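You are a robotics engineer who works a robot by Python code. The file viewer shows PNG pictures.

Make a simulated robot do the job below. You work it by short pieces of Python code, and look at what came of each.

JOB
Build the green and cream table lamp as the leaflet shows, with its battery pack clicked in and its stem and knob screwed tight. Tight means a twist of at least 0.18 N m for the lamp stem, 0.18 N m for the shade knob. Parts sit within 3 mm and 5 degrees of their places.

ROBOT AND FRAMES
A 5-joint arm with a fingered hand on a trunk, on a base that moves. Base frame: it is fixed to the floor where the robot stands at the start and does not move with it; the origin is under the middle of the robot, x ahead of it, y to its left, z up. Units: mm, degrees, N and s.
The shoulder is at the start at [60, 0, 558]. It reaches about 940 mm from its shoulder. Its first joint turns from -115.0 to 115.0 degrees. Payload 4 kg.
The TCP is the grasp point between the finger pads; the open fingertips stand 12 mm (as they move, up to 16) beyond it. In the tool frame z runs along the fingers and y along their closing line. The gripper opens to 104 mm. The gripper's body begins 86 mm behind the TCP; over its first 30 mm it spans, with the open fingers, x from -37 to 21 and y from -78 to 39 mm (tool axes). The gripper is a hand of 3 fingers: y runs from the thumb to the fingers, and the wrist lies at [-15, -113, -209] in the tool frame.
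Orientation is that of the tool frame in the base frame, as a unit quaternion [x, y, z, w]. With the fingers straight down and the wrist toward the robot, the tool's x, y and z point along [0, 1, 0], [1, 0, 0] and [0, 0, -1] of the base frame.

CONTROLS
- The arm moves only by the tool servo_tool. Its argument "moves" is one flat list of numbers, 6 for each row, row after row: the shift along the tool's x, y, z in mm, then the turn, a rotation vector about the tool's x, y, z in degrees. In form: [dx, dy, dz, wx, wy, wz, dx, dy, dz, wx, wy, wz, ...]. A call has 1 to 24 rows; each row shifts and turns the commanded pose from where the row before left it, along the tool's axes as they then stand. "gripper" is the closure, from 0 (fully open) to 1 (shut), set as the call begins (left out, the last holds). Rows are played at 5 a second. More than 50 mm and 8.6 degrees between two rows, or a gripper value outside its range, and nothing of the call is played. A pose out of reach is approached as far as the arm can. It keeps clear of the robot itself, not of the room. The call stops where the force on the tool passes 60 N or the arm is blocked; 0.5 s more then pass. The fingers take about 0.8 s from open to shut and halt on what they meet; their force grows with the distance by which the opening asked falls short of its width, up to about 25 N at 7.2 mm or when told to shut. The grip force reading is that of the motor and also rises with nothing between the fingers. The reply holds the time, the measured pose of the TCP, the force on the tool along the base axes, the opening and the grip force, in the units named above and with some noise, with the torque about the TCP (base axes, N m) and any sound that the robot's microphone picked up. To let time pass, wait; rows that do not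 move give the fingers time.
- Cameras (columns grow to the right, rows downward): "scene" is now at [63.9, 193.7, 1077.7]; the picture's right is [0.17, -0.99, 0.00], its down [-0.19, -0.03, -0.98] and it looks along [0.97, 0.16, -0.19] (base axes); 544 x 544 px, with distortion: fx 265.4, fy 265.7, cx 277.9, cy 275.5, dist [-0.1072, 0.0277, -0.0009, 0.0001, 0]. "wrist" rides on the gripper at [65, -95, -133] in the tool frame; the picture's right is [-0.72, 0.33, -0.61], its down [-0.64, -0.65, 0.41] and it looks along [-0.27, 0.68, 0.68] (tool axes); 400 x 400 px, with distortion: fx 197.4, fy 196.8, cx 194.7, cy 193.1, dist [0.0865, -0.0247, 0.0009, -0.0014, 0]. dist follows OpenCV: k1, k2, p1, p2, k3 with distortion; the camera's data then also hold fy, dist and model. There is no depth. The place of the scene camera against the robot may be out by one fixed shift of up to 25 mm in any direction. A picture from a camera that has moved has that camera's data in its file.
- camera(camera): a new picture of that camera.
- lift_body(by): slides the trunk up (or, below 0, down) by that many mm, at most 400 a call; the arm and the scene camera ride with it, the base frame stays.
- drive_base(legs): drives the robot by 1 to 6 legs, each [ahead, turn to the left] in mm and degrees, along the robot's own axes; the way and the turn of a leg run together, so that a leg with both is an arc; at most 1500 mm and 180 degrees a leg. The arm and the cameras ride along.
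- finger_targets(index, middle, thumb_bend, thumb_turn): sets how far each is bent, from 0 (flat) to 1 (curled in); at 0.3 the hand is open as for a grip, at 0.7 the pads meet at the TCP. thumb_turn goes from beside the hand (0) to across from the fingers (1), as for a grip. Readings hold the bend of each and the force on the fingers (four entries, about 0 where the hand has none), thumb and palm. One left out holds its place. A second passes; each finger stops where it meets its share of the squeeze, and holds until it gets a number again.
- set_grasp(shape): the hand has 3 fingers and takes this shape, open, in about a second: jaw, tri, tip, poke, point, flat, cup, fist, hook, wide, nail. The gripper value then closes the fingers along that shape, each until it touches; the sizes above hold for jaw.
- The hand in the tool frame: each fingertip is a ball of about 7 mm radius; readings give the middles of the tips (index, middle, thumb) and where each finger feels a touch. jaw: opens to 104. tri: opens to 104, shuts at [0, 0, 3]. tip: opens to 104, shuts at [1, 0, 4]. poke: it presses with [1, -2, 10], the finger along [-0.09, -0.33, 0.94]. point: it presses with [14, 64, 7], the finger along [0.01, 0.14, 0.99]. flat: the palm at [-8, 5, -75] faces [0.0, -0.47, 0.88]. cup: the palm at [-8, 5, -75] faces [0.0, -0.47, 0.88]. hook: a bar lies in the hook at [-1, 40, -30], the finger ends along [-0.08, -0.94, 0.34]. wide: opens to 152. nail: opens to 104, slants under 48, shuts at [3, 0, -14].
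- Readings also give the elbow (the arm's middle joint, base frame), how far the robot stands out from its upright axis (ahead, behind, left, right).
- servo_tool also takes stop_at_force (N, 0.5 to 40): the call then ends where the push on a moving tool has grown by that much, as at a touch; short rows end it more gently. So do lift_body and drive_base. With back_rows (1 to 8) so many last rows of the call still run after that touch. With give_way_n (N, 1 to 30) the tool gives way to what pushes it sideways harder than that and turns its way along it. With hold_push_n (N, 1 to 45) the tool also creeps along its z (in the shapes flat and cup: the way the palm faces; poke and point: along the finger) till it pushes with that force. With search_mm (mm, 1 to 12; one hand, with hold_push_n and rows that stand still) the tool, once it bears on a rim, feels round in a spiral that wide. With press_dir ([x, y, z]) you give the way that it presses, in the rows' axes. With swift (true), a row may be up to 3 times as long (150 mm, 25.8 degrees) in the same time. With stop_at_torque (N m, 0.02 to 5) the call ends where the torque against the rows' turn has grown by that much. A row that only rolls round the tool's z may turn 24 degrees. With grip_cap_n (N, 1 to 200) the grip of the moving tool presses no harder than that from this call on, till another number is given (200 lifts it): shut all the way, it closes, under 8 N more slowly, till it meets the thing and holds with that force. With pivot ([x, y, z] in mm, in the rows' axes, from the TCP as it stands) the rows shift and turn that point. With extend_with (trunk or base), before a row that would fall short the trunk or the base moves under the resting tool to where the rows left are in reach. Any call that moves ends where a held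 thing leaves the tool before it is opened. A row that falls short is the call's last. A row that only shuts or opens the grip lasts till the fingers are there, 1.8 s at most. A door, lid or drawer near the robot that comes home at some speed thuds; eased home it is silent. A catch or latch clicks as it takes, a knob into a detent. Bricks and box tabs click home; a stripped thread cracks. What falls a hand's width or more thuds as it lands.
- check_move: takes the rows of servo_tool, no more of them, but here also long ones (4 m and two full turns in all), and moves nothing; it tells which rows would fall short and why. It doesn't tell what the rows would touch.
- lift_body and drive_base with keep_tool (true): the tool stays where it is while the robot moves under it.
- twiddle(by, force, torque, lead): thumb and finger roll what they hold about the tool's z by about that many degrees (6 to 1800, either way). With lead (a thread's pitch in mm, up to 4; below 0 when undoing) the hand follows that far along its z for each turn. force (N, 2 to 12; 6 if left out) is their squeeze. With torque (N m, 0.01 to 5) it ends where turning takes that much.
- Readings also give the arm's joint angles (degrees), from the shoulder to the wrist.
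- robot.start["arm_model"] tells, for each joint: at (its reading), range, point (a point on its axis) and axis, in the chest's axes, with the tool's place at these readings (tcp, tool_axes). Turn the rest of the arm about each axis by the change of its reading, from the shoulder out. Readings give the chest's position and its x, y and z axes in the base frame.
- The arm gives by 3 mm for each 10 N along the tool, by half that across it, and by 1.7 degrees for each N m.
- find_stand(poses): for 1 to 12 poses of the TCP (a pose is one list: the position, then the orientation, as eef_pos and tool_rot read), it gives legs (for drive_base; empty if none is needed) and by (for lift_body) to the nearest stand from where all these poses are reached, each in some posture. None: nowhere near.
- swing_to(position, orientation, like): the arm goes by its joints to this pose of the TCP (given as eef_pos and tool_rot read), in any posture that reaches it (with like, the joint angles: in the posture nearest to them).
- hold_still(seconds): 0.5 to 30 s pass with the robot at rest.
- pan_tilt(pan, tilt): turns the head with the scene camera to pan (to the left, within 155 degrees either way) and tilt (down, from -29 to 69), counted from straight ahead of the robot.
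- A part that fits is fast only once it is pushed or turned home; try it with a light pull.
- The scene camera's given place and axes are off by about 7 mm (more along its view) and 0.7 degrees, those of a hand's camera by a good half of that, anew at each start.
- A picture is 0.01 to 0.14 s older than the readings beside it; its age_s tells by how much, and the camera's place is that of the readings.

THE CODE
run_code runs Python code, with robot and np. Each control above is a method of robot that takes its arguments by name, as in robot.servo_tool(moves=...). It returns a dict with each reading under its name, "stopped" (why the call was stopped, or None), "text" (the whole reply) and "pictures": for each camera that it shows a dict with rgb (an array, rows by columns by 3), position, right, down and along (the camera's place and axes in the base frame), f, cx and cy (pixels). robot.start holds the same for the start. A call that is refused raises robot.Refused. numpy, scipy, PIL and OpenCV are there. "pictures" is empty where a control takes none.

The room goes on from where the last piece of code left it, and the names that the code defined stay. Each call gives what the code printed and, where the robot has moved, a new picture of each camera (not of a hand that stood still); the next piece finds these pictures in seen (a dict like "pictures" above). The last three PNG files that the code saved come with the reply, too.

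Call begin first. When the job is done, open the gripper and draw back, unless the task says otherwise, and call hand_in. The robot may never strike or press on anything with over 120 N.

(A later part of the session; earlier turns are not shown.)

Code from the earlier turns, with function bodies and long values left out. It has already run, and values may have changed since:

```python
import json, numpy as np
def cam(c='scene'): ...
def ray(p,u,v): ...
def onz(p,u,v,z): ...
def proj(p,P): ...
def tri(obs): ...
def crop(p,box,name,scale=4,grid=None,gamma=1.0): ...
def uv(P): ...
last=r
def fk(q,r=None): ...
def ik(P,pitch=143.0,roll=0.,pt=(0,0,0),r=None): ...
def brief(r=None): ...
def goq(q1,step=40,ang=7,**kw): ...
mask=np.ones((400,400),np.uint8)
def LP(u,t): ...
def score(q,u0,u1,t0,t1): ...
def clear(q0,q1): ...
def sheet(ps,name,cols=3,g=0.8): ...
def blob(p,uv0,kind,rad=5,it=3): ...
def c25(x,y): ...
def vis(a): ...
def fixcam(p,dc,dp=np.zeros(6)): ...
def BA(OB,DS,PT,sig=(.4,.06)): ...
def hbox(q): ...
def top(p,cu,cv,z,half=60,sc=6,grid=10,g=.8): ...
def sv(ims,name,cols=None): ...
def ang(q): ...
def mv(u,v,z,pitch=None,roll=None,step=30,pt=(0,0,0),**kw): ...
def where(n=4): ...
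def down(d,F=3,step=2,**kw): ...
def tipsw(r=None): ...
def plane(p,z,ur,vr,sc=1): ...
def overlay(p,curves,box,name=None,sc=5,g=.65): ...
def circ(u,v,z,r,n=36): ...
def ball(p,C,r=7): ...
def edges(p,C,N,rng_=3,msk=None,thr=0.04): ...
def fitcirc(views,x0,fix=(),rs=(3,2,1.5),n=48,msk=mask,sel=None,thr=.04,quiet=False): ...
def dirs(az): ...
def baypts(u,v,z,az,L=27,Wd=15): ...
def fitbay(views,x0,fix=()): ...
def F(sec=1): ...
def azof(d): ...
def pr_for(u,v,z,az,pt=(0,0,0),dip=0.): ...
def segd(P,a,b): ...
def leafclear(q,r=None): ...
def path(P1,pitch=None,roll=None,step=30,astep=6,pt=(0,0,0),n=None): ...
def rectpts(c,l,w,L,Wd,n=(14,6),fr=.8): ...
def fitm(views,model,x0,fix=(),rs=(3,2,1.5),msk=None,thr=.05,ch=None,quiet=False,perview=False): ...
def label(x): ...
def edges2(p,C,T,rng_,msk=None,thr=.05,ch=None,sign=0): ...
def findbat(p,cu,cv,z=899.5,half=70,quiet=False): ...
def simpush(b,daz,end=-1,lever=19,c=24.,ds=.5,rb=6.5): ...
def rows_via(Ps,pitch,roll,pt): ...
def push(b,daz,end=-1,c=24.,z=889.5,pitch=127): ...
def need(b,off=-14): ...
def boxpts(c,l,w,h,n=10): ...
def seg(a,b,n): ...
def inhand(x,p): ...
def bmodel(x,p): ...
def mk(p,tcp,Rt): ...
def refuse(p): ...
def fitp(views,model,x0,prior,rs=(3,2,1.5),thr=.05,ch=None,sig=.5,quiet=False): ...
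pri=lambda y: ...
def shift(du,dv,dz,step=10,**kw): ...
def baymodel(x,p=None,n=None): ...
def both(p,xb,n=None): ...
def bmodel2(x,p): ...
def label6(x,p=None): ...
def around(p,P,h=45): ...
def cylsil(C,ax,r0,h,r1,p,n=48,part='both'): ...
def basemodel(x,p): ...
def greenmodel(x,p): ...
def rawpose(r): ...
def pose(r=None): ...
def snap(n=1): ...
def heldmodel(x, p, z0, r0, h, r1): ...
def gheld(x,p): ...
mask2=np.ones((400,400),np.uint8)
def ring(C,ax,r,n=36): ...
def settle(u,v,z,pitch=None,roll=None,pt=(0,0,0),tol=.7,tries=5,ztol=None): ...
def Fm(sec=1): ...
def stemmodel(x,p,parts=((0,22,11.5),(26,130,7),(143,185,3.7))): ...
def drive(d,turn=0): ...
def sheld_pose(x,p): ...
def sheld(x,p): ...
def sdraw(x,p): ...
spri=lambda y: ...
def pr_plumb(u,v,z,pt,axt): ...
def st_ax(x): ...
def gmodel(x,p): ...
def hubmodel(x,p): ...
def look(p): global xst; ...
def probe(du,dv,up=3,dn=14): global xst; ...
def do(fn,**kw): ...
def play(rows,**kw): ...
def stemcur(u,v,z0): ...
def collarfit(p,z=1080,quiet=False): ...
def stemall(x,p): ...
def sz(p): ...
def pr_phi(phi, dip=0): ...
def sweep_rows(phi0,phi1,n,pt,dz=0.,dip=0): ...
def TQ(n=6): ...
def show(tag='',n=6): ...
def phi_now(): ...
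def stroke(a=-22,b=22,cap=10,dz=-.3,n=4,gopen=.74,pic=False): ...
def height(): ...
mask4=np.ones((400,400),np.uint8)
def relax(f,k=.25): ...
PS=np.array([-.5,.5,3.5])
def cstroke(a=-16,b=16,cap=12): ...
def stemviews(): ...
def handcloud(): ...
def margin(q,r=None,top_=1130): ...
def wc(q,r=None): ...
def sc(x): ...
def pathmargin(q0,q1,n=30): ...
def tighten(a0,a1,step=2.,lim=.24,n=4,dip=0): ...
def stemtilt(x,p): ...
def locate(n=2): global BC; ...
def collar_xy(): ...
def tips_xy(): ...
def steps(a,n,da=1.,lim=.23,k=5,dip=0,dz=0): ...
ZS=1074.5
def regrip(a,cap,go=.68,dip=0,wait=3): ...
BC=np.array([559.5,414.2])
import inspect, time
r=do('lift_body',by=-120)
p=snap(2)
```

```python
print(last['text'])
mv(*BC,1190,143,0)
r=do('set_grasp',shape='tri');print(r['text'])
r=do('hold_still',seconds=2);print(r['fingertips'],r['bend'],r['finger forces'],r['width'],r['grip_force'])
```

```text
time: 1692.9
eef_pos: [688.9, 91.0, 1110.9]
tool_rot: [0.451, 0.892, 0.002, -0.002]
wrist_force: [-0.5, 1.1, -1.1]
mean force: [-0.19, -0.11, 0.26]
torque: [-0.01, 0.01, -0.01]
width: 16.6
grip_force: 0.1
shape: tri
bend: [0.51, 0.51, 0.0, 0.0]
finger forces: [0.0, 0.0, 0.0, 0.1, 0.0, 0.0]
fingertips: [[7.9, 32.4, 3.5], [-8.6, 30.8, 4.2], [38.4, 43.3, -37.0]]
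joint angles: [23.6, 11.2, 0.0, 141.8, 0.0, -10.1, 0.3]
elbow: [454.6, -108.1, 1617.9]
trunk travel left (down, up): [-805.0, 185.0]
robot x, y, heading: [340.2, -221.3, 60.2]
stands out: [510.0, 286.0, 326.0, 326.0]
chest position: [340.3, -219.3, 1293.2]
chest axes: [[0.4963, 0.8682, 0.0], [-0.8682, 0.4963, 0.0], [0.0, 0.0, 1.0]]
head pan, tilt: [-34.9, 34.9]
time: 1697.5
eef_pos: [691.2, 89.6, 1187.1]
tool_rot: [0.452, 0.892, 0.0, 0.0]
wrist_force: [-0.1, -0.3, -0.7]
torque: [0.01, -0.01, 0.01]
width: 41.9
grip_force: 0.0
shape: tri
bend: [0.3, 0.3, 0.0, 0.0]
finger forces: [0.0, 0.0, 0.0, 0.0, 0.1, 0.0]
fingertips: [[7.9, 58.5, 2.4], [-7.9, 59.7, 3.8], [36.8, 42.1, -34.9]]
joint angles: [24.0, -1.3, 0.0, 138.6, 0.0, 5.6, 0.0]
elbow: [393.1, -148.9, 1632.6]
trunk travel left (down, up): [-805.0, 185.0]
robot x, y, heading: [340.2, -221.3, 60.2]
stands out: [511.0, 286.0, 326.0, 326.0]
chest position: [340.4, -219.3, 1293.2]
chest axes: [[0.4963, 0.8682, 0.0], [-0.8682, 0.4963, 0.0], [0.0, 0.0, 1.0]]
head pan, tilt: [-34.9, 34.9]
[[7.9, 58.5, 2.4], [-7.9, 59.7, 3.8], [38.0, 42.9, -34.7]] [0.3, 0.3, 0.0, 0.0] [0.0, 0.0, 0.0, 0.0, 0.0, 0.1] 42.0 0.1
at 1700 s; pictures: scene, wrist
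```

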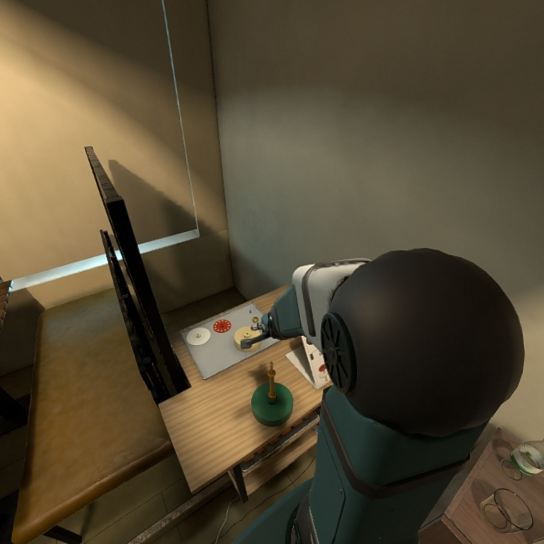

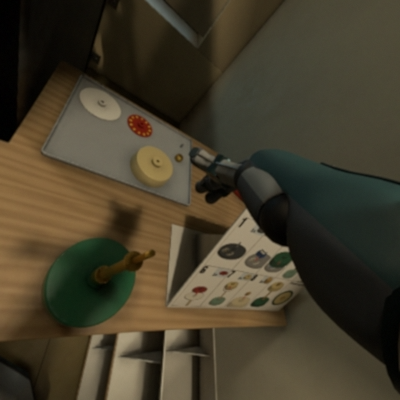

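```python
def fs(tag=''): print(tag,last['stopped'],last['shape'],last['bend'],last['fingertips'],last['finger forces'],last['width'],last['grip_force'],last.get('touch'))
mv(*BC,1230,143,0)
do('finger_targets',thumb_bend=.3,thumb_turn=.5);fs('a')
do('hold_still',seconds=1);fs('a2')
do('finger_targets',thumb_bend=.3,thumb_turn=1);fs('b')
do('hold_still',seconds=1);fs('b2')
do('set_grasp',shape='jaw');fs('jaw')
do('hold_still',seconds=1);fs('jaw2')
```

```text
a None fingers [0.31, 0.3, 0.33, 0.48] [[8.0, 58.4, 2.6], [-7.9, 59.7, 3.8], [61.9, -2.9, -13.0]] [0.0, 0.0, 0.0, 0.0, 0.1, 0.0] 67.8 0.0 None
a2 None fingers [0.31, 0.3, 0.32, 0.48] [[8.0, 58.4, 2.6], [-7.9, 59.7, 3.8], [69.8, -34.6, -15.2]] [0.1, 0.0, 0.0, 0.0, 0.0, 0.0] 98.1 0.0 None
b None fingers [0.31, 0.3, 0.28, 0.74] [[8.0, 58.4, 2.6], [-7.9, 59.7, 3.8], [36.1, -60.7, -3.1]] [0.1, 0.1, 0.0, 0.0, 0.0, 0.0] 107.6 0.0 None
b2 None fingers [0.31, 0.3, 0.34, 0.95] [[8.0, 58.4, 2.6], [-7.9, 59.7, 3.8], [3.8, -59.0, 1.5]] [0.0, 0.0, 0.0, 0.1, 0.0, 0.0] 102.8 0.1 None
jaw None jaw [0.3, 0.3, 0.34, 0.97] [[6.4, 59.0, 2.2], [-10.3, 58.9, 3.4], [0.8, -59.2, 1.6]] [0.0, 0.0, 0.0, 0.0, 0.1, 0.0] 97.9 0.0 None
jaw2 None jaw [0.3, 0.3, 0.34, 0.97] [[6.4, 59.0, 2.2], [-10.3, 58.9, 3.4], [0.8, -59.2, 1.6]] [0.0, 0.0, 0.0, 0.1, 0.0, 0.0] 97.9 0.1 None
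at 1709 s; pictures: scene, wrist
```

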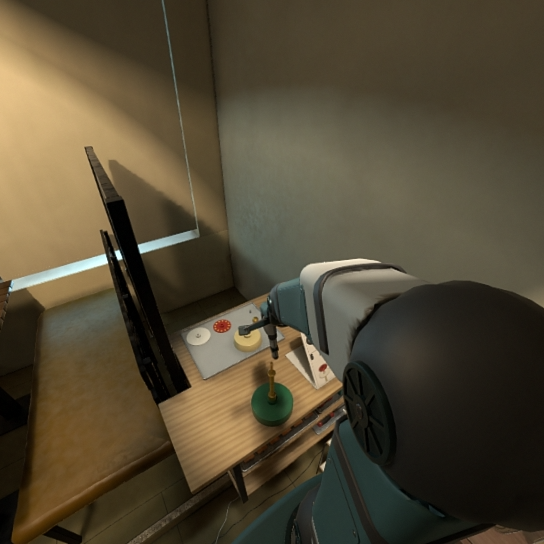

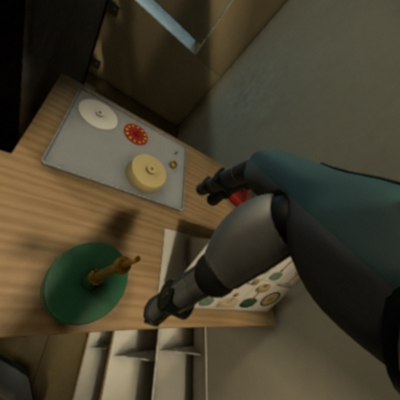

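```python
do('set_grasp',shape='tri');do('hold_still',seconds=1);fs('tri')
play([0]*30,gripper=.6);fs('.6')
assert last['fingertips'][2][1]<-20 and abs(last['fingertips'][2][0])<4
mv(*BC,1150,143,0);print(settle(*BC,1150,143,0,pt=PS))
mv(*BC,1090,143,0,pt=PS,step=15,stop_at_force=3)
print(locate(2))
mv(*BC,1054,143,0,pt=PS,step=10,stop_at_force=3)
print(settle(*BC,1054,143,0,pt=PS,tol=.5));fs('at')
p=snap(2);x=fitm([p],stemall,[*BC,937],msk=mask4,perview=True)
overlay(p,stemcur(*BC,937)+[ball(p,p['tcp']+p['Rt']@np.array(t)) for t in p['tips']],(60,100,340,340),'a.png',sc=3)
```

```text
tri None tri [0.31, 0.3, 0.34, 0.97] [[8.0, 56.8, 4.4], [-9.6, 59.1, 3.6], [0.8, -59.2, 1.6]] [0.0, 0.0, 0.1, 0.0, 0.0, 0.0] 97.4 0.0 None
.6 None tri [0.53, 0.54, 0.53, 1.0] [[8.6, 28.4, 4.2], [-9.6, 27.8, 3.9], [-0.4, -28.3, 2.5]] [0.0, 0.1, 0.0, 0.0, 0.1, 0.1] 41.0 0.0 None
[ 559.8  414.  1150. ]
[559.90788779 414.76207418]
[ 559.7  415.6 1054.4]
at None tri [0.53, 0.54, 0.53, 1.0] [[8.6, 28.4, 4.2], [-9.6, 27.8, 3.9], [-0.4, -28.3, 2.5]] [0.0, 0.1, 0.1, 0.0, 0.0, 0.1] 41.0 0.0 None
[563.2 416.8 930.8] n 25 mad 0.16
at 1727 s; pictures: scene, wrist, a.png
```

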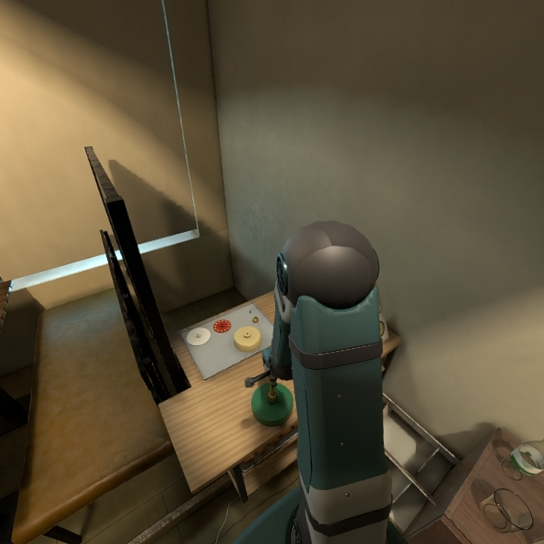

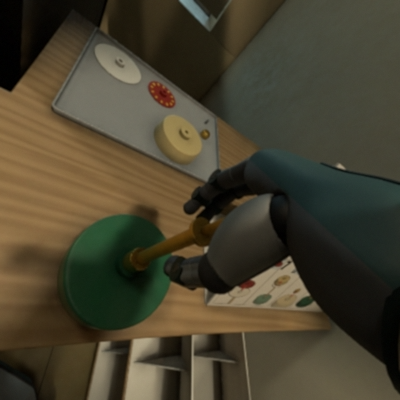

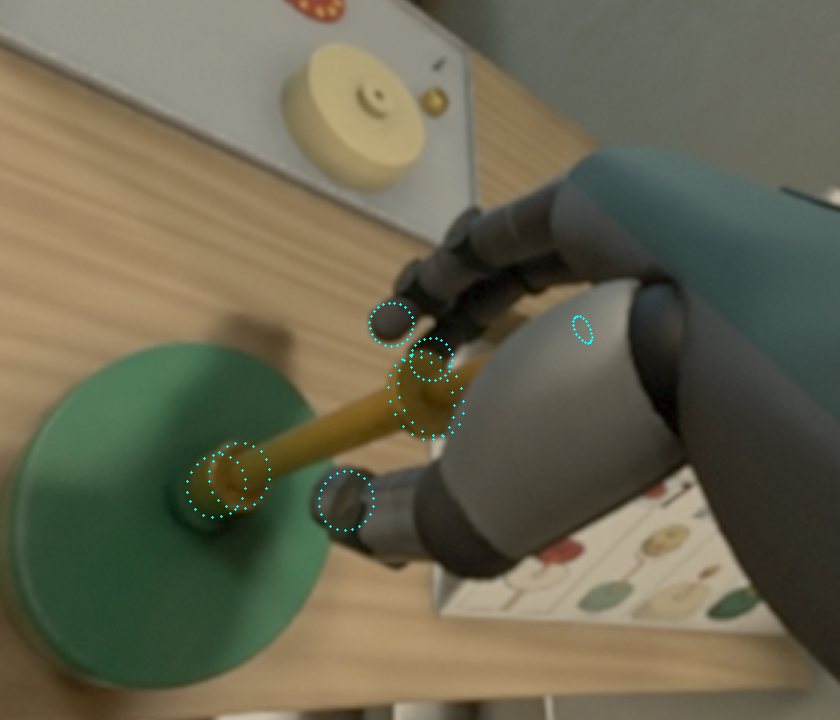

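```python
mv(*BC,1062,143,0,pt=PS,stop_at_force=3);print(settle(*BC,1062,143,0,pt=PS,tol=.5))
f0,t0=show('free',4)
play([0]*12,gripper=.72);fs('.72')
play([0]*48,gripper=1,grip_cap_n=7);do('hold_still',seconds=2);fs('shut');show('shut',3)
for i in range(9):
    r=shift(0,0,-1);f1=uv(np.array(r['wrist_force']))
    f,t=show(str(i),2);print('    inst',np.round(f1,1),last['fingertips'],last['grip_force'])
    if np.hypot(*f[:2])>4 or f[2]>22: break
```

```text
[ 560.2  414.7 1061.4]
free at [ 560.2  414.7 1061.4] az 24.5 F [-0.1 -0.2  0.1] T [-0.014  0.009  0.015] ff [0.1, 0.1, 0.0]
.72 None tri [0.59, 0.59, 0.59, 1.0] [[8.8, 21.0, 3.5], [-9.4, 20.8, 3.7], [0.2, -21.5, 2.6]] [0.0, 0.1, 0.1, 0.0, 0.1, 0.0] 28.7 0.1 None
shut None tri [0.69, 0.69, 0.66, 1.0] [[8.3, 7.9, 3.9], [-9.8, 9.5, 3.2], [0.6, -14.9, 2.9]] [3.1, 2.5, 0.1, 0.0, 4.9, 0.0] 6.1 5.2 [[4.9, 5.6, -1.1], [-6.0, 5.9, 3.9], [0.5, -12.4, -5.9]]
shut at [ 560.6  414.4 1061.1] az 24.5 F [-0.8 -0.  -0.4] T [ 0.025 -0.032  0.013] ff [3.1, 2.3, 4.9]
0 at [ 560.6  414.4 1061.1] az 24.5 F [-1.2  0.1 -0.1] T [ 0.026 -0.026  0.005] ff [3.1, 2.6, 4.9]
    inst [-1.2 -0.7  0. ] [[8.3, 7.9, 3.9], [-9.8, 9.5, 3.2], [0.6, -14.9, 2.9]] 4.9
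1 at [ 561.3  415.2 1060.7] az 24.5 F [-0.9  0.  -0. ] T [ 0.078 -0.048  0.02 ] ff [3.4, 3.4, 5.1]
    inst [-2.6 -0.8 -0.6] [[9.3, 6.9, 4.2], [-9.8, 9.5, 3.2], [-0.1, -13.6, 1.9]] 4.8
2 at [ 560.9  414.9 1060. ] az 24.5 F [-0.5 -0.   1.7] T [ 0.018 -0.042  0.   ] ff [2.4, 3.0, 5.1]
    inst [-0.5  0.3  3.5] [[9.3, 6.9, 4.2], [-8.7, 9.0, 3.0], [-0.6, -14.8, 1.9]] 4.9
3 at [ 560.8  414.6 1059.6] az 24.5 F [-0.4 -0.1  2.3] T [ 0.07  -0.024 -0.045] ff [3.0, 3.6, 5.9]
    inst [-0.9 -0.6  2.6] [[9.3, 6.9, 4.2], [-9.6, 9.4, 3.3], [-0.1, -12.7, 2.0]] 7.0
4 at [ 561.2  414.5 1058.9] az 24.5 F [-0.  -0.4  4. ] T [ 0.051 -0.029  0.   ] ff [3.7, 4.5, 6.3]
    inst [-0.3 -0.4  5.1] [[9.3, 6.9, 4.2], [-8.9, 7.5, 2.5], [-0.1, -12.7, 2.0]] 7.5
5 at [ 561.1  414.4 1058.4] az 24.5 F [-0.3 -0.6  4.9] T [ 0.039 -0.018  0.01 ] ff [3.8, 4.4, 6.3]
    inst [ 1.9 -1.5  4.7] [[9.3, 6.9, 4.2], [-8.9, 7.5, 2.5], [-0.1, -12.7, 2.0]] 7.5
6 at [ 561.3  414.  1057.4] az 24.5 F [-1.2 -1.4  6.1] T [ 0.048 -0.025 -0.025] ff [3.7, 3.9, 6.9]
    inst [-1.2 -2.5  6.2] [[9.3, 6.9, 4.2], [-8.9, 7.5, 2.5], [-0.1, -12.7, 2.0]] 6.9
7 at [ 561.3  414.4 1056.2] az 24.5 F [-1.7 -1.6  6.5] T [-0.002  0.004 -0.035] ff [4.4, 3.7, 7.3]
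    inst [ 0.1 -1.   6.8] [[9.3, 6.9, 4.2], [-9.0, 8.0, 3.8], [-0.7, -13.2, 3.4]] 7.2
8 at [ 561.3  414.2 1056. ] az 24.5 F [-0.9 -0.7  7.1] T [ 0.017  0.01  -0.015] ff [4.5, 4.2, 6.9]
    inst [-1.  -0.2  7.7] [[9.3, 6.9, 4.2], [-9.0, 8.0, 3.8], [-0.7, -13.2, 3.4]] 7.2
at 1752 s; pictures: scene, wrist
```

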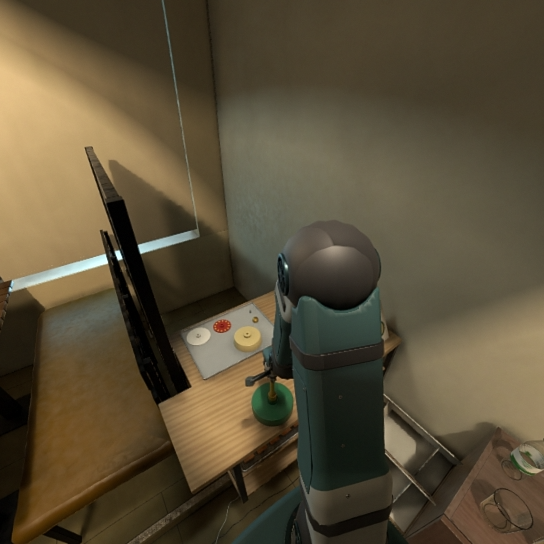

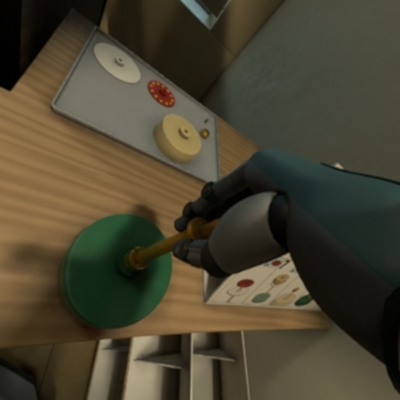

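```python
for i,d in enumerate([-1,-1,-1,-1,2,2,2,2,1,1,1,1]):
    r=shift(0,0,d);f1=uv(np.array(r['wrist_force']))
    f,t=show(str(d),2);print('    inst',np.round(f1,1),last['fingertips'],last['grip_force'],last.get('touch'),last['finger forces'][5])
    if np.hypot(*f[:2])>4 or f[2]>15 or f[2]<-10: break
```

```text
-1 at [ 561.   414.1 1055.3] az 24.5 F [-1.6  0.   7.5] T [-0.021 -0.035  0.   ] ff [6.2, 5.1, 7.4]
    inst [-1.4 -0.7  7.6] [[7.8, 7.0, 3.1], [-10.4, 9.0, 4.5], [-1.4, -11.3, 3.7]] 7.3 [[5.3, 3.7, 4.0], [-4.9, 5.1, 3.8], [-1.1, -8.0, 0.8]] 0.1
-1 at [ 560.9  414.2 1054.4] az 24.5 F [-2.3  0.6  6.3] T [ 0.023 -0.01  -0.005] ff [6.1, 4.5, 6.7]
    inst [-2.7  0.9  6.9] [[9.4, 8.0, 5.0], [-9.0, 7.8, 3.8], [0.4, -12.1, 2.5]] 7.1 [[4.3, 3.6, 4.0], [-6.1, 5.0, 4.8], [-0.2, -7.2, 0.6]] 0.0
-1 at [ 561.2  413.9 1054.3] az 24.5 F [-1.  -0.4  8.8] T [ 0.023 -0.01  -0.02 ] ff [5.7, 4.9, 7.1]
    inst [-0.7 -1.4  9.3] [[9.4, 8.0, 5.0], [-9.0, 7.8, 3.8], [0.4, -12.1, 2.5]] 6.7 [[6.0, 4.9, 4.5], [-5.7, 4.9, 4.4], [-1.3, -6.9, 2.4]] 0.0
-1 at [ 561.3  413.9 1052.2] az 24.5 F [-2.2  0.3  9.6] T [-0.01   0.029  0.01 ] ff [6.3, 4.5, 7.0]
    inst [-2.2  0.3  9.5] [[9.4, 8.0, 5.0], [-10.1, 7.8, 4.6], [0.4, -12.1, 2.5]] 6.6 [[4.9, 4.6, 4.6], [-5.9, 5.0, 4.5], [-0.1, -5.9, 2.6]] 0.0
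2 at [ 561.2  413.6 1052.3] az 24.5 F [-0.8  0.   4.2] T [ 0.02   0.005 -0.01 ] ff [5.3, 5.5, 7.0]
    inst [-0.2  0.1  3.8] [[9.4, 8.0, 5.0], [-9.6, 7.9, 3.0], [0.4, -12.1, 2.5]] 7.0 [[5.0, 4.0, 4.0], [-6.1, 4.6, 4.1], [-1.2, -6.9, 2.1]] 0.0
2 at [ 560.8  413.2 1053.2] az 24.6 F [-1.7  1.2  1.3] T [0.006 0.009 0.03 ] ff [6.0, 4.5, 6.0]
    inst [-3.   1.2  0.2] [[9.4, 8.0, 5.0], [-9.6, 7.9, 3.0], [0.4, -12.1, 2.5]] 6.7 [[5.4, 4.4, 4.0], [-5.6, 4.2, 3.8], [-0.9, -7.5, 2.2]] 0.1
2 at [ 560.4  413.5 1054.2] az 24.5 F [0.  0.2 0. ] T [-0.001 -0.018  0.005] ff [3.2, 3.4, 3.4]
    inst [-0.5  1.2 -0.8] [[9.4, 8.0, 5.0], [-9.2, 8.3, 2.9], [0.0, -13.4, 2.8]] 4.5 [[4.1, 3.8, 4.3], [-6.2, 5.0, 2.8], [-0.1, -7.3, 2.4]] 0.0
2 at [ 560.3  413.5 1056.4] az 24.5 F [ 0.2 -0.3 -0.2] T [ 0.003 -0.016  0.02 ] ff [2.5, 2.8, 3.8]
    inst [0.2 1.8 0. ] [[9.4, 8.1, 3.6], [-9.2, 8.3, 2.9], [0.0, -13.4, 2.8]] 5.5 [[4.3, 4.0, 4.2], [-6.4, 5.5, 3.1], [-0.2, -8.2, -0.4]] 0.1
1 at [ 560.5  412.7 1057.8] az 24.6 F [-2.1  0.5  0. ] T [ 0.016  0.003 -0.015] ff [4.0, 3.0, 6.5]
    inst [-2.5  0.9  0.8] [[9.4, 8.1, 3.6], [-9.2, 8.3, 2.9], [0.7, -13.5, 3.0]] 7.0 [[4.9, 5.3, 4.1], [-6.2, 4.6, 3.4], [0.0, -9.0, -3.2]] 0.1
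1 at [ 559.9  413.4 1059.1] az 24.5 F [-0.7  0.5  0.3] T [ 0.025 -0.015 -0.035] ff [3.0, 2.5, 4.4]
    inst [-0.2  0.3 -0.3] [[9.4, 8.1, 3.6], [-8.8, 8.2, 3.8], [-0.8, -13.1, 1.7]] 4.8 [[5.4, 4.5, 3.7], [-6.0, 5.2, 3.9], [0.0, -10.3, -3.2]] 0.0
1 at [ 559.9  413.5 1060.4] az 24.5 F [ 0.7  1.1 -0.2] T [ 0.039 -0.018 -0.005] ff [3.5, 3.6, 4.7]
    inst [0.6 0.9 0.2] [[9.4, 8.1, 3.6], [-8.8, 8.2, 3.8], [0.7, -13.1, 2.9]] 4.7 [[5.0, 6.0, 1.4], [-7.1, 4.7, 4.1], [0.5, -10.3, -4.3]] 0.0
1 at [ 560.2  413.7 1061.6] az 24.5 F [ 0.7 -0.5 -3. ] T [ 0.045 -0.049  0.025] ff [4.1, 3.9, 7.4]
    inst [ 0.4 -0.7 -2.6] [[9.2, 6.8, 4.5], [-8.8, 8.2, 3.8], [0.2, -12.8, 2.8]] 6.7 [[5.3, 6.1, -1.0], [-5.5, 4.9, 4.0], [0.1, -11.0, -5.7]] 0.0
at 1771 s; pictures: scene, wrist
```

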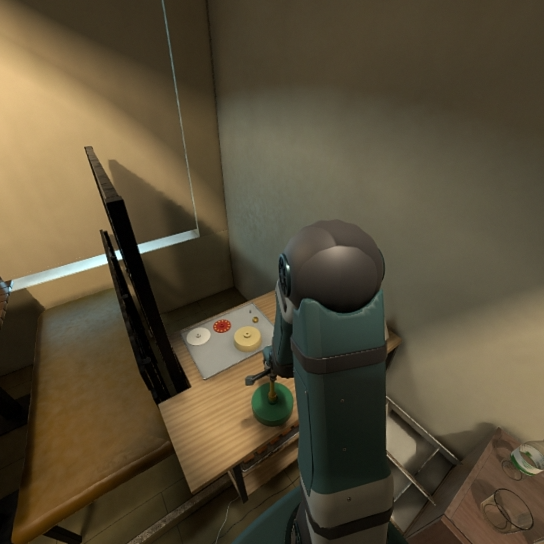

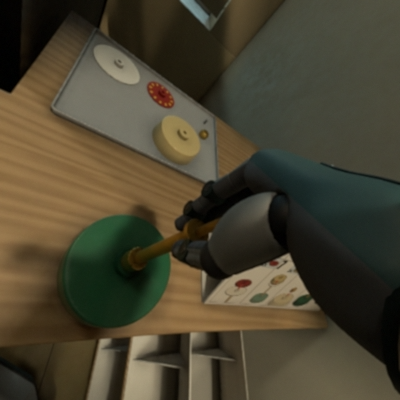

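```python
play([0]*18,gripper=.72);fs('open');print(locate(2))
mv(*BC,1058,143,0,pt=PS,stop_at_force=3);print(settle(*BC,1058,143,0,pt=PS,tol=.5))
play([0]*18,gripper=.86,grip_cap_n=200);fs('.86')
play([0]*18,gripper=.93);fs('.93');show('',2)
for i in range(6):
    do('hold_still',seconds=.5);print(last['finger forces'],last['grip_force'],last['width'],last['wrist_force'])
```

```text
open None tri [0.59, 0.59, 0.59, 1.0] [[7.5, 20.3, 3.7], [-9.0, 22.1, 4.6], [-0.1, -22.3, 2.9]] [0.0, 0.0, 0.1, 0.0, 0.1, 0.0] 29.3 0.1 None
[560.78555942 414.31550133]
[ 560.9  414.3 1057.6]
.86 None tri [0.63, 0.64, 0.64, 1.0] [[9.3, 15.6, 3.3], [-9.2, 14.7, 4.6], [0.1, -15.8, 3.6]] [0.0, 0.1, 0.1, 0.1, 0.1, 0.0] 15.1 0.0 None
.93 None tri [0.69, 0.68, 0.67, 1.0] [[9.1, 8.5, 2.4], [-9.0, 11.1, 2.9], [0.3, -11.1, 1.9]] [3.0, 4.6, 0.0, 0.0, 9.7, 0.0] 9.4 8.5 [[5.6, 6.3, 2.4], [-6.1, 6.9, 3.2], [0.7, -6.4, -0.1]]
 at [ 560.4  413.1 1057.3] az 24.4 F [-1.1 -2.4  0.1] T [-0.002  0.004  0.005] ff [3.3, 3.3, 8.6]
[1.5, 2.3, 0.0, 0.0, 6.0, 0.0] 9.7 10.6 [-2.8, -2.0, 0.3]
[3.1, 3.8, 0.0, 0.1, 9.1, 0.0] 8.4 9.0 [-2.4, -1.4, 0.8]
[2.0, 3.3, 0.0, 0.1, 7.1, 0.0] 5.7 8.8 [-3.0, -1.6, -0.1]
[3.0, 4.1, 0.0, 0.1, 8.9, 0.0] 10.2 9.9 [-3.3, -1.8, -0.7]
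[3.3, 4.0, 0.0, 0.0, 8.4, 0.0] 9.1 9.9 [-3.4, -1.5, -0.5]
[3.2, 3.4, 0.1, 0.0, 7.6, 0.0] 8.1 9.4 [-3.0, -1.4, 0.4]
at 1783 s; pictures: scene, wrist
```

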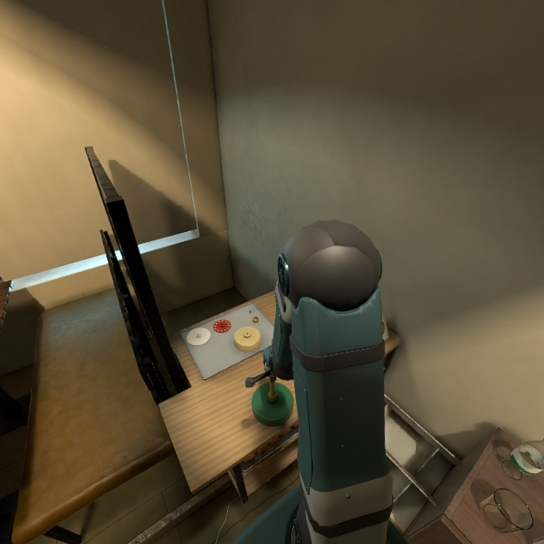

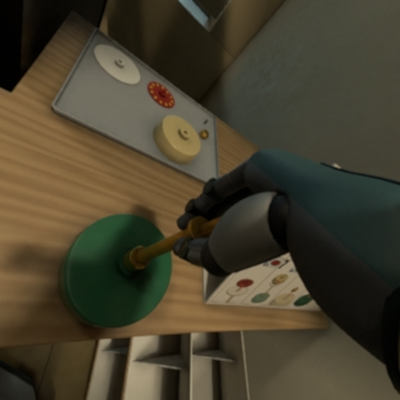

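```python
play([0]*18,gripper=.8);fs('open');print(locate(2))
print(settle(*BC,1058,143,0,pt=PS,tol=.5))
play([0]*6,grip_cap_n=12)
def watch(n=4):
    for i in range(n):
        do('hold_still',seconds=.5);print('   ',[last['finger forces'][k] for k in (0,1,4)],last['grip_force'],last['width'],last['bend'],np.round(uv(np.array(last['mean force'])),1),last['torque'][2])
for b in (.64,.66,.675,.69):
    do('finger_targets',index=b+.005,middle=b+.005,thumb_bend=b);fs(str(b));watch(4)
    if np.hypot(*last['mean force'][:2])>4 or last['finger forces'][4]>10: break
```

```text
open None tri [0.63, 0.63, 0.62, 1.0] [[8.3, 16.6, 3.2], [-8.8, 16.6, 3.4], [0.3, -17.7, 2.7]] [0.1, 0.0, 0.0, 0.0, 0.0, 0.1] 21.6 0.0 None
[561.20296073 414.71208204]
[ 561.2  415.4 1058.6]
0.64 None fingers [0.63, 0.64, 0.63, 1.0] [[6.8, 14.7, 3.4], [-11.2, 14.9, 3.7], [-0.8, -15.7, 3.0]] [0.1, 0.0, 0.1, 0.0, 0.1, 0.0] 17.1 0.0 None
    [0.1, 0.0, 0.1] 0.0 17.1 [0.63, 0.64, 0.63, 1.0] [ 0.  -0.4  0.7] -0.01
    [0.0, 0.0, 0.1] 0.0 17.1 [0.63, 0.64, 0.63, 1.0] [ 0.4 -0.1  0.2] -0.02
    [0.0, 0.0, 0.0] 0.1 17.1 [0.63, 0.64, 0.63, 1.0] [-0.2  0.2 -0.1] 0.01
    [0.1, 0.1, 0.0] 0.0 17.1 [0.63, 0.64, 0.63, 1.0] [-0.3 -0.2 -0.1] -0.03
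0.66 None fingers [0.66, 0.66, 0.66, 1.0] [[6.7, 12.1, 4.3], [-11.0, 11.8, 3.1], [0.3, -12.8, 3.2]] [0.0, 0.1, 0.0, 0.0, 2.1, 0.0] 11.3 0.6 [None, None, [-0.6, -7.8, -1.9]]
    [0.0, 0.0, 2.5] 1.4 11.2 [0.66, 0.66, 0.66, 1.0] [-0.8 -2.3 -0.4] 0.01
    [0.0, 0.1, 1.9] 0.5 12.0 [0.66, 0.66, 0.65, 1.0] [-1.9 -1.7 -0.8] -0.03
    [0.1, 0.0, 2.8] 1.5 11.2 [0.66, 0.66, 0.67, 1.0] [-1.8 -1.4 -0. ] 0.0
    [0.1, 0.0, 1.8] 1.2 11.9 [0.66, 0.66, 0.64, 1.0] [-1.6 -1.9 -0.6] -0.02
0.675 None fingers [0.68, 0.68, 0.68, 1.0] [[6.5, 10.0, 4.1], [-10.7, 10.0, 4.1], [-1.0, -14.6, 4.4]] [1.8, 0.2, 0.1, 0.0, 2.0, 0.0] 9.6 2.4 [[2.9, 4.7, 4.0], None, [-1.4, -10.2, -2.9]]
    [2.2, 0.6, 5.4] 4.1 9.1 [0.67, 0.68, 0.66, 1.0] [-0.7 -1.9 -0. ] 0.03
    [1.4, 0.2, 2.0] 2.0 10.0 [0.68, 0.68, 0.68, 1.0] [-1.3 -2.7  0.1] -0.01
    [1.9, 0.1, 1.0] 1.7 9.8 [0.68, 0.68, 0.64, 1.0] [-0.3  0.7  0.2] 0.01
    [1.0, 0.4, 3.4] 2.5 9.9 [0.67, 0.67, 0.7, 1.0] [-0.7 -0.6  0.1] 0.02
0.69 None fingers [0.69, 0.7, 0.7, 1.0] [[7.1, 8.0, 4.2], [-10.9, 7.2, 4.0], [-0.1, -16.3, 4.6]] [2.9, 1.6, 0.1, 0.0, 1.4, 0.1] 9.8 2.4 [[4.0, 3.1, 4.0], [-4.9, 4.6, 3.6], [-0.4, -12.3, -9.2]]
    [3.0, 1.5, 1.4] 2.9 9.7 [0.69, 0.7, 0.7, 1.0] [1.3 1.7 0. ] 0.0
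    [3.0, 1.5, 1.2] 2.6 9.7 [0.69, 0.7, 0.7, 1.0] [1.4 2.3 0.6] 0.01
    [3.1, 1.5, 1.3] 3.1 9.7 [0.69, 0.7, 0.7, 1.0] [1.  2.1 0.6] 0.01
    [3.1, 1.5, 1.3] 3.2 9.7 [0.69, 0.7, 0.7, 1.0] [1.  1.9 0.3] 0.03
at 1801 s; pictures: scene, wrist
```

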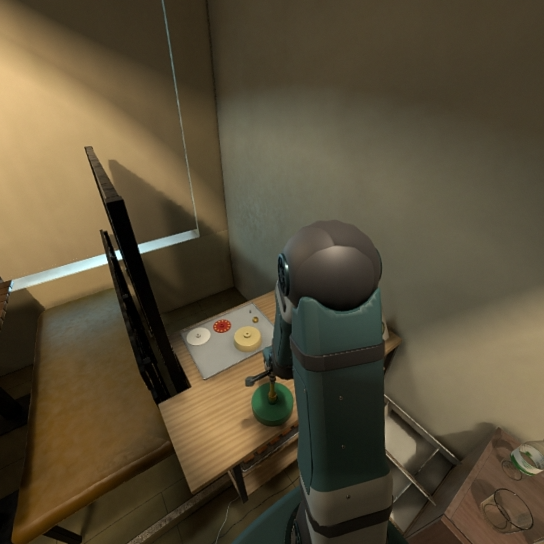

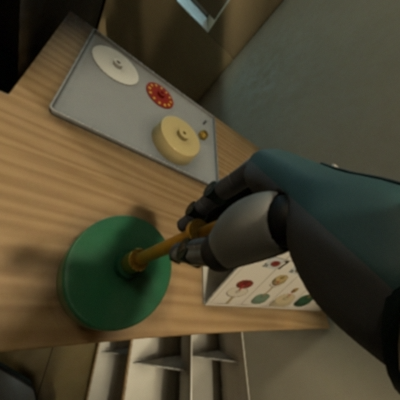

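```python
do('finger_targets',index=.57,middle=.57,thumb_bend=.57);fs('open');print(locate(2))
PS=np.array([0,0,3.5])
mv(*BC,ZS,*pr_phi(-10),pt=PS,stop_at_force=3);print(settle(*BC,ZS,*pr_phi(-10),pt=PS,tol=.5,ztol=.6))
for b in (0,.012,.024):
    do('finger_targets',index=.63+b,middle=.645+b,thumb_bend=.62+b);fs(str(b));watch(4)
    if np.hypot(*last['mean force'][:2])>4 or last['finger forces'][4]>10: break
```

```text
open None fingers [0.59, 0.59, 0.57, 1.0] [[5.4, 23.0, 4.5], [-11.1, 21.3, 4.2], [-1.3, -27.0, 4.0]] [0.0, 0.0, 0.0, 0.0, 0.0, 0.1] 34.3 0.0 None
[560.69510734 414.91032336]
[ 560.8  415.1 1075. ]
0 None fingers [0.62, 0.63, 0.63, 1.0] [[6.1, 16.9, 3.9], [-11.9, 16.3, 3.7], [0.3, -18.4, 2.6]] [0.8, 0.5, 0.1, 0.1, 3.8, 0.0] 19.8 2.3 [[2.9, 10.9, 4.7], [-8.0, 9.9, 3.7], [-1.0, -12.7, 2.9]]
    [1.0, 0.9, 1.8] 1.5 20.1 [0.64, 0.65, 0.59, 1.0] [-0.2 -0.7  0.1] 0.01
    [0.9, 0.0, 1.6] 1.7 20.7 [0.63, 0.63, 0.62, 1.0] [-0.3 -0.3  0.5] 0.0
    [0.3, 0.2, 2.1] 1.3 20.7 [0.62, 0.63, 0.64, 1.0] [-0.9 -1.1  0.9] 0.02
    [0.0, 0.0, 0.9] 0.8 22.7 [0.62, 0.64, 0.58, 1.0] [-0.2 -0.8 -0.4] 0.01
0.012 None fingers [0.65, 0.66, 0.59, 1.0] [[6.7, 13.9, 4.5], [-10.6, 12.6, 3.2], [-0.7, -19.8, 2.2]] [2.1, 2.0, 0.0, 0.0, 2.5, 0.0] 19.7 2.5 [[4.0, 9.4, 4.4], [-7.7, 7.7, 2.5], [-1.4, -12.4, 2.0]]
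    [0.9, 0.6, 1.7] 1.1 20.5 [0.62, 0.63, 0.59, 1.0] [-0.3 -0.6  0.1] -0.02
    [1.8, 1.2, 2.4] 2.5 19.8 [0.63, 0.65, 0.59, 1.0] [0.1 0.7 0.3] -0.02
    [1.8, 1.2, 2.4] 2.9 19.8 [0.63, 0.65, 0.59, 1.0] [ 0.1  0.4 -0.1] -0.01
    [1.8, 1.3, 2.4] 2.8 19.8 [0.63, 0.65, 0.59, 1.0] [ 0.1  0.1 -0.2] 0.0
0.024 None fingers [0.65, 0.66, 0.64, 1.0] [[6.3, 12.9, 4.0], [-11.7, 11.3, 4.0], [-0.3, -20.2, 4.0]] [4.3, 2.6, 0.0, 0.0, 2.5, 0.0] 19.2 5.1 [[4.0, 8.5, 5.2], [-9.4, 7.7, 3.8], [0.5, -14.5, 4.3]]
    [4.4, 2.6, 2.7] 5.0 19.1 [0.65, 0.66, 0.64, 1.0] [0.  3.3 0.3] 0.0
    [4.6, 2.6, 2.6] 5.0 19.1 [0.65, 0.66, 0.64, 1.0] [0.  3.6 0.5] 0.01
    [4.4, 2.7, 2.6] 4.7 19.1 [0.65, 0.66, 0.64, 1.0] [-0.2  3.1  0.1] 0.04
    [4.4, 2.6, 2.7] 4.8 19.1 [0.65, 0.66, 0.64, 1.0] [0.1 3.5 0.2] 0.02
at 1817 s; pictures: scene, wrist
```

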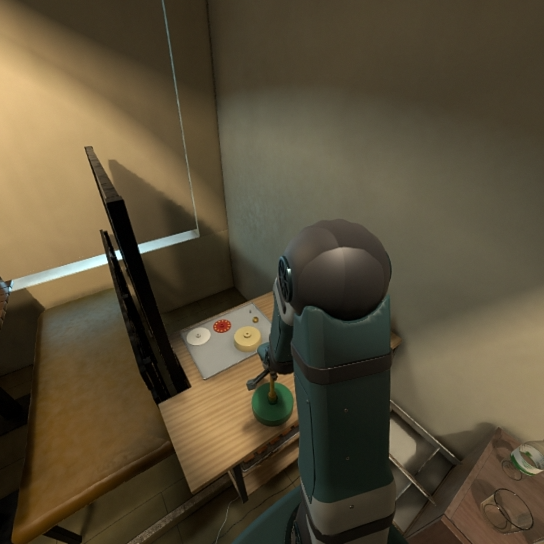

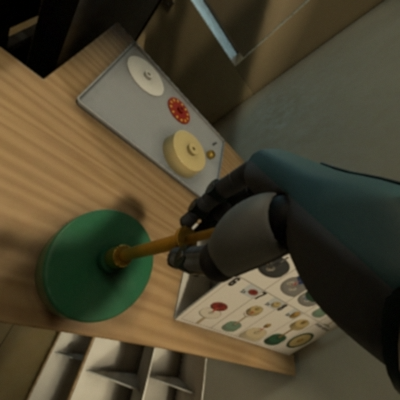

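```python
for tb in (.66,.68):
    do('finger_targets',thumb_bend=tb);fs(str(tb));watch(3)
    if last['finger forces'][4]>6: break
```

```text
0.66 None fingers [0.63, 0.65, 0.64, 1.0] [[5.9, 14.4, 4.7], [-12.3, 12.3, 4.5], [-1.1, -17.8, 3.8]] [3.9, 3.0, 0.0, 0.0, 6.9, 0.0] 18.8 7.0 [[4.1, 9.5, 5.4], [-8.8, 8.7, 3.4], [-1.0, -12.4, 4.9]]
    [5.1, 5.3, 9.8] 10.1 17.9 [0.64, 0.65, 0.64, 1.0] [-1.2 -0.1 -0.2] 0.03
    [5.2, 5.4, 9.8] 10.1 17.9 [0.64, 0.65, 0.64, 1.0] [-0.2 -0.4  0.1] 0.0
    [5.1, 5.4, 9.7] 10.3 17.9 [0.64, 0.65, 0.64, 1.0] [-0.5 -0.9 -0.1] -0.01
at 1820 s; pictures: scene, wrist
```

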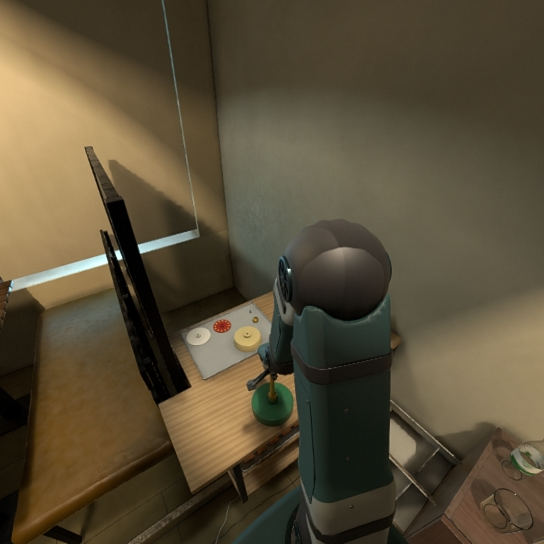

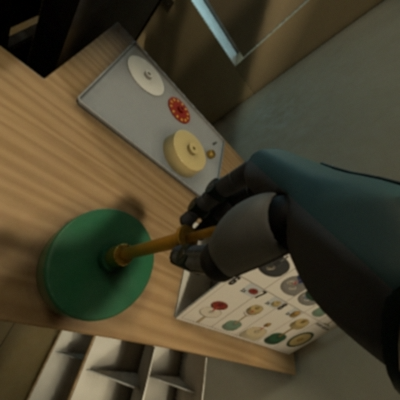

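```python
def steps2(a,n,da=1.5,lim=.23,k=4,dz=0,fl=4):
    for i in range(n):
        r=play(sweep_rows(a,a+da,1,PS,dz,0));a+=da;ts=[r['torque'][2]];fs_=[]
        for j in range(k): r=do('hold_still',seconds=.5);ts.append(r['torque'][2]);fs_.append(uv(np.array(r['mean force'])))
        p=snap(1);ts.append(last['torque'][2]);g=fitm([p],gmodel,BC+.6,msk=mask4,perview=True,rs=(5,3,2,1.5),quiet=True)-[.7,.4];f=np.mean(fs_,0)
        ff=[last['finger forces'][i] for i in(0,1,4)]
        print(a,round(azof(p['Rt'][:,1]),1),'T',round(np.mean(ts),3),ts[0],'F',np.round(f,1),'lamp',np.round(g,1),ff,last.get('touch'))
        if np.mean(ts)>lim or np.hypot(*f[:2])>fl or min(ff)<.7: break
    return a
a=steps2(-10,10)
```

```text
-8.5 14.9 T -0.005 -0.01 F [-0.6 -1.9  0.1] lamp [560.8 414.6] [4.6, 5.2, 10.7] [[4.0, 11.0, 5.1], [-7.7, 8.9, 3.8], [-2.0, -13.1, 4.4]]
-7.0 16.4 T 0.01 0.0 F [-2.1 -1.6  0.2] lamp [560.9 414.3] [5.2, 4.7, 10.7] [[3.9, 10.0, 4.6], [-8.2, 9.1, 3.7], [-1.0, -13.3, 3.7]]
-5.5 18.3 T 0.033 0.04 F [-2.4 -1.2  0.1] lamp [561.3 414.4] [5.5, 4.7, 10.5] [[3.6, 9.5, 4.8], [-8.4, 9.0, 3.9], [-2.0, -13.0, 4.5]]
-4.0 19.8 T 0.038 0.02 F [-3.2 -1.2 -0.1] lamp [560.8 414. ] [5.4, 4.5, 10.7] [[4.3, 9.6, 4.9], [-8.1, 9.0, 3.6], [-2.3, -13.4, 3.6]]
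-2.5 21.6 T 0.042 0.07 F [-2.5 -0.8  0. ] lamp [561.1 414.3] [5.4, 5.2, 10.5] [[3.0, 9.8, 5.6], [-8.4, 9.1, 4.3], [-2.2, -12.4, 3.9]]
-1.0 23.3 T 0.047 0.06 F [-3.3 -1.2  0.2] lamp [561.  415.1] [5.4, 4.7, 11.1] [[3.8, 9.6, 5.2], [-8.2, 8.8, 4.7], [-1.8, -13.1, 3.7]]
0.5 24.8 T 0.047 0.05 F [-1.7  1.  -0. ] lamp [561.3 414.9] [6.0, 5.4, 9.8] [[4.4, 9.7, 5.0], [-8.0, 8.9, 3.5], [-2.1, -12.4, 4.3]]
2.0 26.8 T 0.035 0.07 F [-1.7  1.2  0.2] lamp [561.2 414.6] [5.8, 5.5, 9.8] [[3.9, 10.1, 4.5], [-8.6, 9.3, 3.5], [-2.7, -13.0, 3.2]]
3.5 28.2 T 0.058 0.05 F [-1.   1.5  0.2] lamp [561.6 415.1] [5.8, 5.7, 9.7] [[3.3, 10.3, 4.5], [-8.6, 9.2, 4.7], [-2.9, -11.6, 3.2]]
5.0 30.0 T 0.073 0.06 F [-1.   0.9  0. ] lamp [561.4 414.7] [5.4, 5.6, 9.8] [[5.7, 9.9, 3.9], [-9.5, 9.7, 5.5], [-2.8, -11.6, 3.4]]
at 1851 s; pictures: scene, wrist
```

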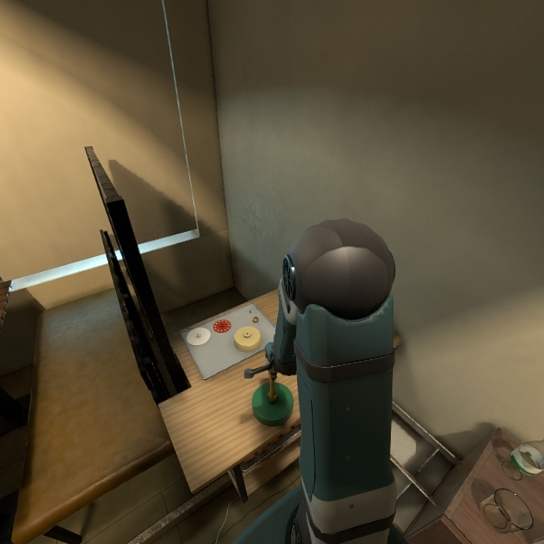

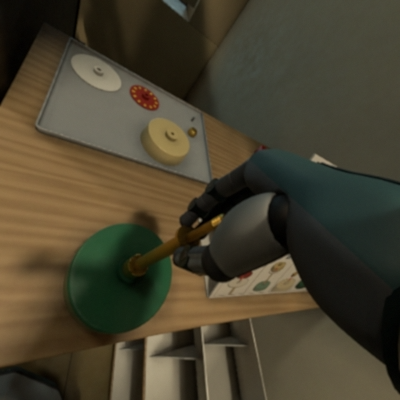

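```python
a=steps2(a,8,da=2,fl=4.5);fs()
```

```text
7.0 32.3 T 0.078 0.1 F [-0.5  0.5  0. ] lamp [561.  414.5] [4.9, 5.9, 9.8] [[4.0, 9.9, 3.6], [-10.0, 9.2, 5.2], [-3.7, -12.1, 3.2]]
9.0 34.3 T 0.048 0.05 F [-1.2  0.8  0.2] lamp [561.5 415.1] [5.5, 5.5, 9.6] [[3.8, 10.1, 4.9], [-9.4, 9.3, 5.7], [-4.0, -12.4, 2.9]]
11.0 36.5 T 0.07 0.04 F [-1.7  0.9  0.2] lamp [561.7 414.8] [6.6, 4.5, 9.4] [[4.7, 10.0, 4.1], [-8.8, 9.2, 4.7], [-2.3, -11.8, 3.9]]
13.0 38.6 T 0.062 0.06 F [-1.2  0.8  0.2] lamp [561.8 415.3] [6.5, 4.7, 9.7] [[3.6, 9.6, 4.1], [-7.7, 10.2, 5.6], [-3.9, -11.8, 3.0]]
15.0 40.9 T 0.087 0.09 F [-0.8  0.4  0.3] lamp [561.7 414.6] [6.4, 4.9, 9.8] [[4.1, 10.6, 4.3], [-8.3, 9.0, 4.8], [-3.8, -11.8, 3.7]]
17.0 43.2 T 0.068 0.07 F [-0.4  0.6  0.1] lamp [562.2 414.4] [5.9, 4.1, 9.6] [[5.5, 10.7, 4.2], [-8.3, 9.7, 4.9], [-4.0, -11.7, 3.2]]
19.0 45.2 T 0.075 0.09 F [ 0.7 -0.8  1.2] lamp [561.6 414.6] [5.8, 4.7, 10.0] [[4.7, 10.1, 3.7], [-8.3, 7.7, 4.7], [-3.7, -12.2, 4.4]]
21.0 47.7 T 0.05 0.06 F [ 0.5 -2.7  0.3] lamp [561.7 415.1] [4.8, 4.7, 11.1] [[4.8, 10.1, 4.0], [-8.6, 8.3, 4.3], [-4.5, -12.5, 5.0]]
 None fingers [0.64, 0.66, 0.66, 1.0] [[5.8, 13.7, 4.7], [-10.7, 13.0, 4.6], [-5.8, -17.3, 3.1]] [4.8, 4.7, 0.0, 0.0, 11.1, 0.0] 18.7 9.5 [[4.8, 10.1, 4.0], [-8.6, 8.3, 4.3], [-4.5, -12.5, 5.0]]
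at 1877 s; pictures: scene, wrist
```

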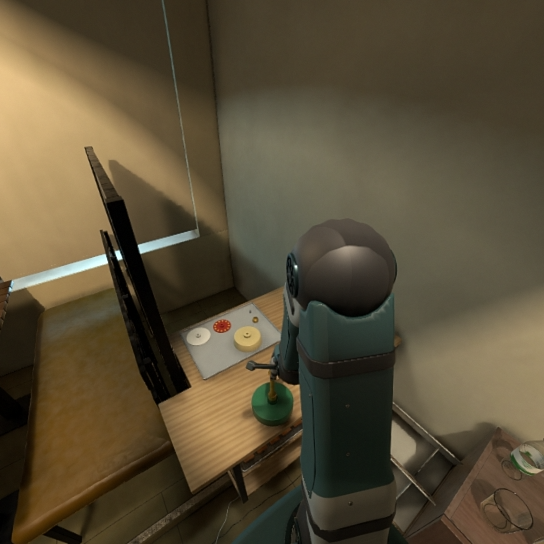

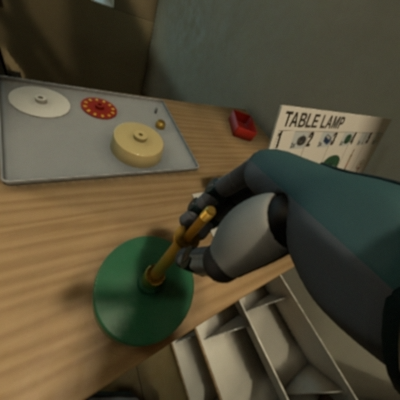

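```python
play(sweep_rows(a,10,6,PS,0,0));show('back',2);fs()
do('finger_targets',index=.56,middle=.56,thumb_bend=.54);fs('open');show('open',2)
mv(*BC,ZS+5,143,0,pt=PS,stop_at_force=3);mv(*BC,1165,143,0,pt=PS,stop_at_force=3)
print(locate(2))
for tb,tt in [(.63,1),(.63,.96),(.63,.92),(.63,.88),(.63,.84),(.63,.8),(.66,.8),(.69,.8),(.69,.9),(.66,.9),(.66,1),(.69,1),(.6,1)]:
    do('finger_targets',thumb_bend=tb,thumb_turn=tt);do('hold_still',seconds=.7);print(tb,tt,last['bend'],last['fingertips'][2])
```

```text
back at [ 562.3  414.5 1075.4] az 35.7 F [ 2.2 -1.7  0.1] T [ 0.012 -0.011 -0.02 ] ff [5.8, 4.9, 9.2]
 None fingers [0.63, 0.66, 0.66, 1.0] [[5.9, 14.4, 5.0], [-10.7, 12.2, 3.6], [-2.8, -17.2, 3.5]] [5.8, 4.9, 0.1, 0.0, 9.2, 0.0] 18.7 9.9 [[4.6, 10.8, 4.6], [-7.9, 8.2, 4.1], [-1.9, -12.0, 3.5]]
open None fingers [0.56, 0.56, 0.54, 1.0] [[5.5, 25.2, 4.1], [-11.6, 26.0, 3.4], [-3.5, -28.4, 1.9]] [0.1, 0.1, 0.0, 0.1, 0.0, 0.0] 40.1 0.0 None
open at [ 561.8  414.5 1075.3] az 35.6 F [0.1 0.1 0. ] T [-0.008 -0.016  0.015] ff [0.0, 0.1, 0.0]
[561.36495369 414.5612089 ]
0.63 1 [0.56, 0.56, 0.63, 1.0] [-0.8, -17.6, 2.9]
0.63 0.96 [0.56, 0.56, 0.63, 0.98] [4.8, -18.5, 3.1]
0.63 0.92 [0.56, 0.56, 0.63, 0.96] [9.9, -17.7, 3.5]
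0.63 0.88 [0.56, 0.56, 0.64, 0.92] [15.8, -19.1, 3.9]
0.63 0.84 [0.56, 0.56, 0.63, 0.89] [21.0, -19.6, 2.2]
0.63 0.8 [0.56, 0.56, 0.65, 0.84] [25.8, -19.1, 1.6]
0.66 0.8 [0.56, 0.56, 0.67, 0.84] [26.0, -15.7, 2.2]
0.69 0.8 [0.56, 0.56, 0.7, 0.85] [25.3, -11.6, 2.2]
0.69 0.9 [0.56, 0.56, 0.69, 0.94] [13.0, -11.2, 3.5]
0.66 0.9 [0.56, 0.56, 0.67, 0.94] [12.8, -13.5, 4.4]
0.66 1 [0.56, 0.56, 0.67, 1.0] [0.2, -13.4, 4.0]
0.69 1 [0.56, 0.56, 0.71, 1.0] [-0.3, -10.0, 4.3]
0.6 1 [0.56, 0.56, 0.6, 1.0] [-0.6, -20.9, 3.3]
at 1910 s; pictures: scene, wrist
```

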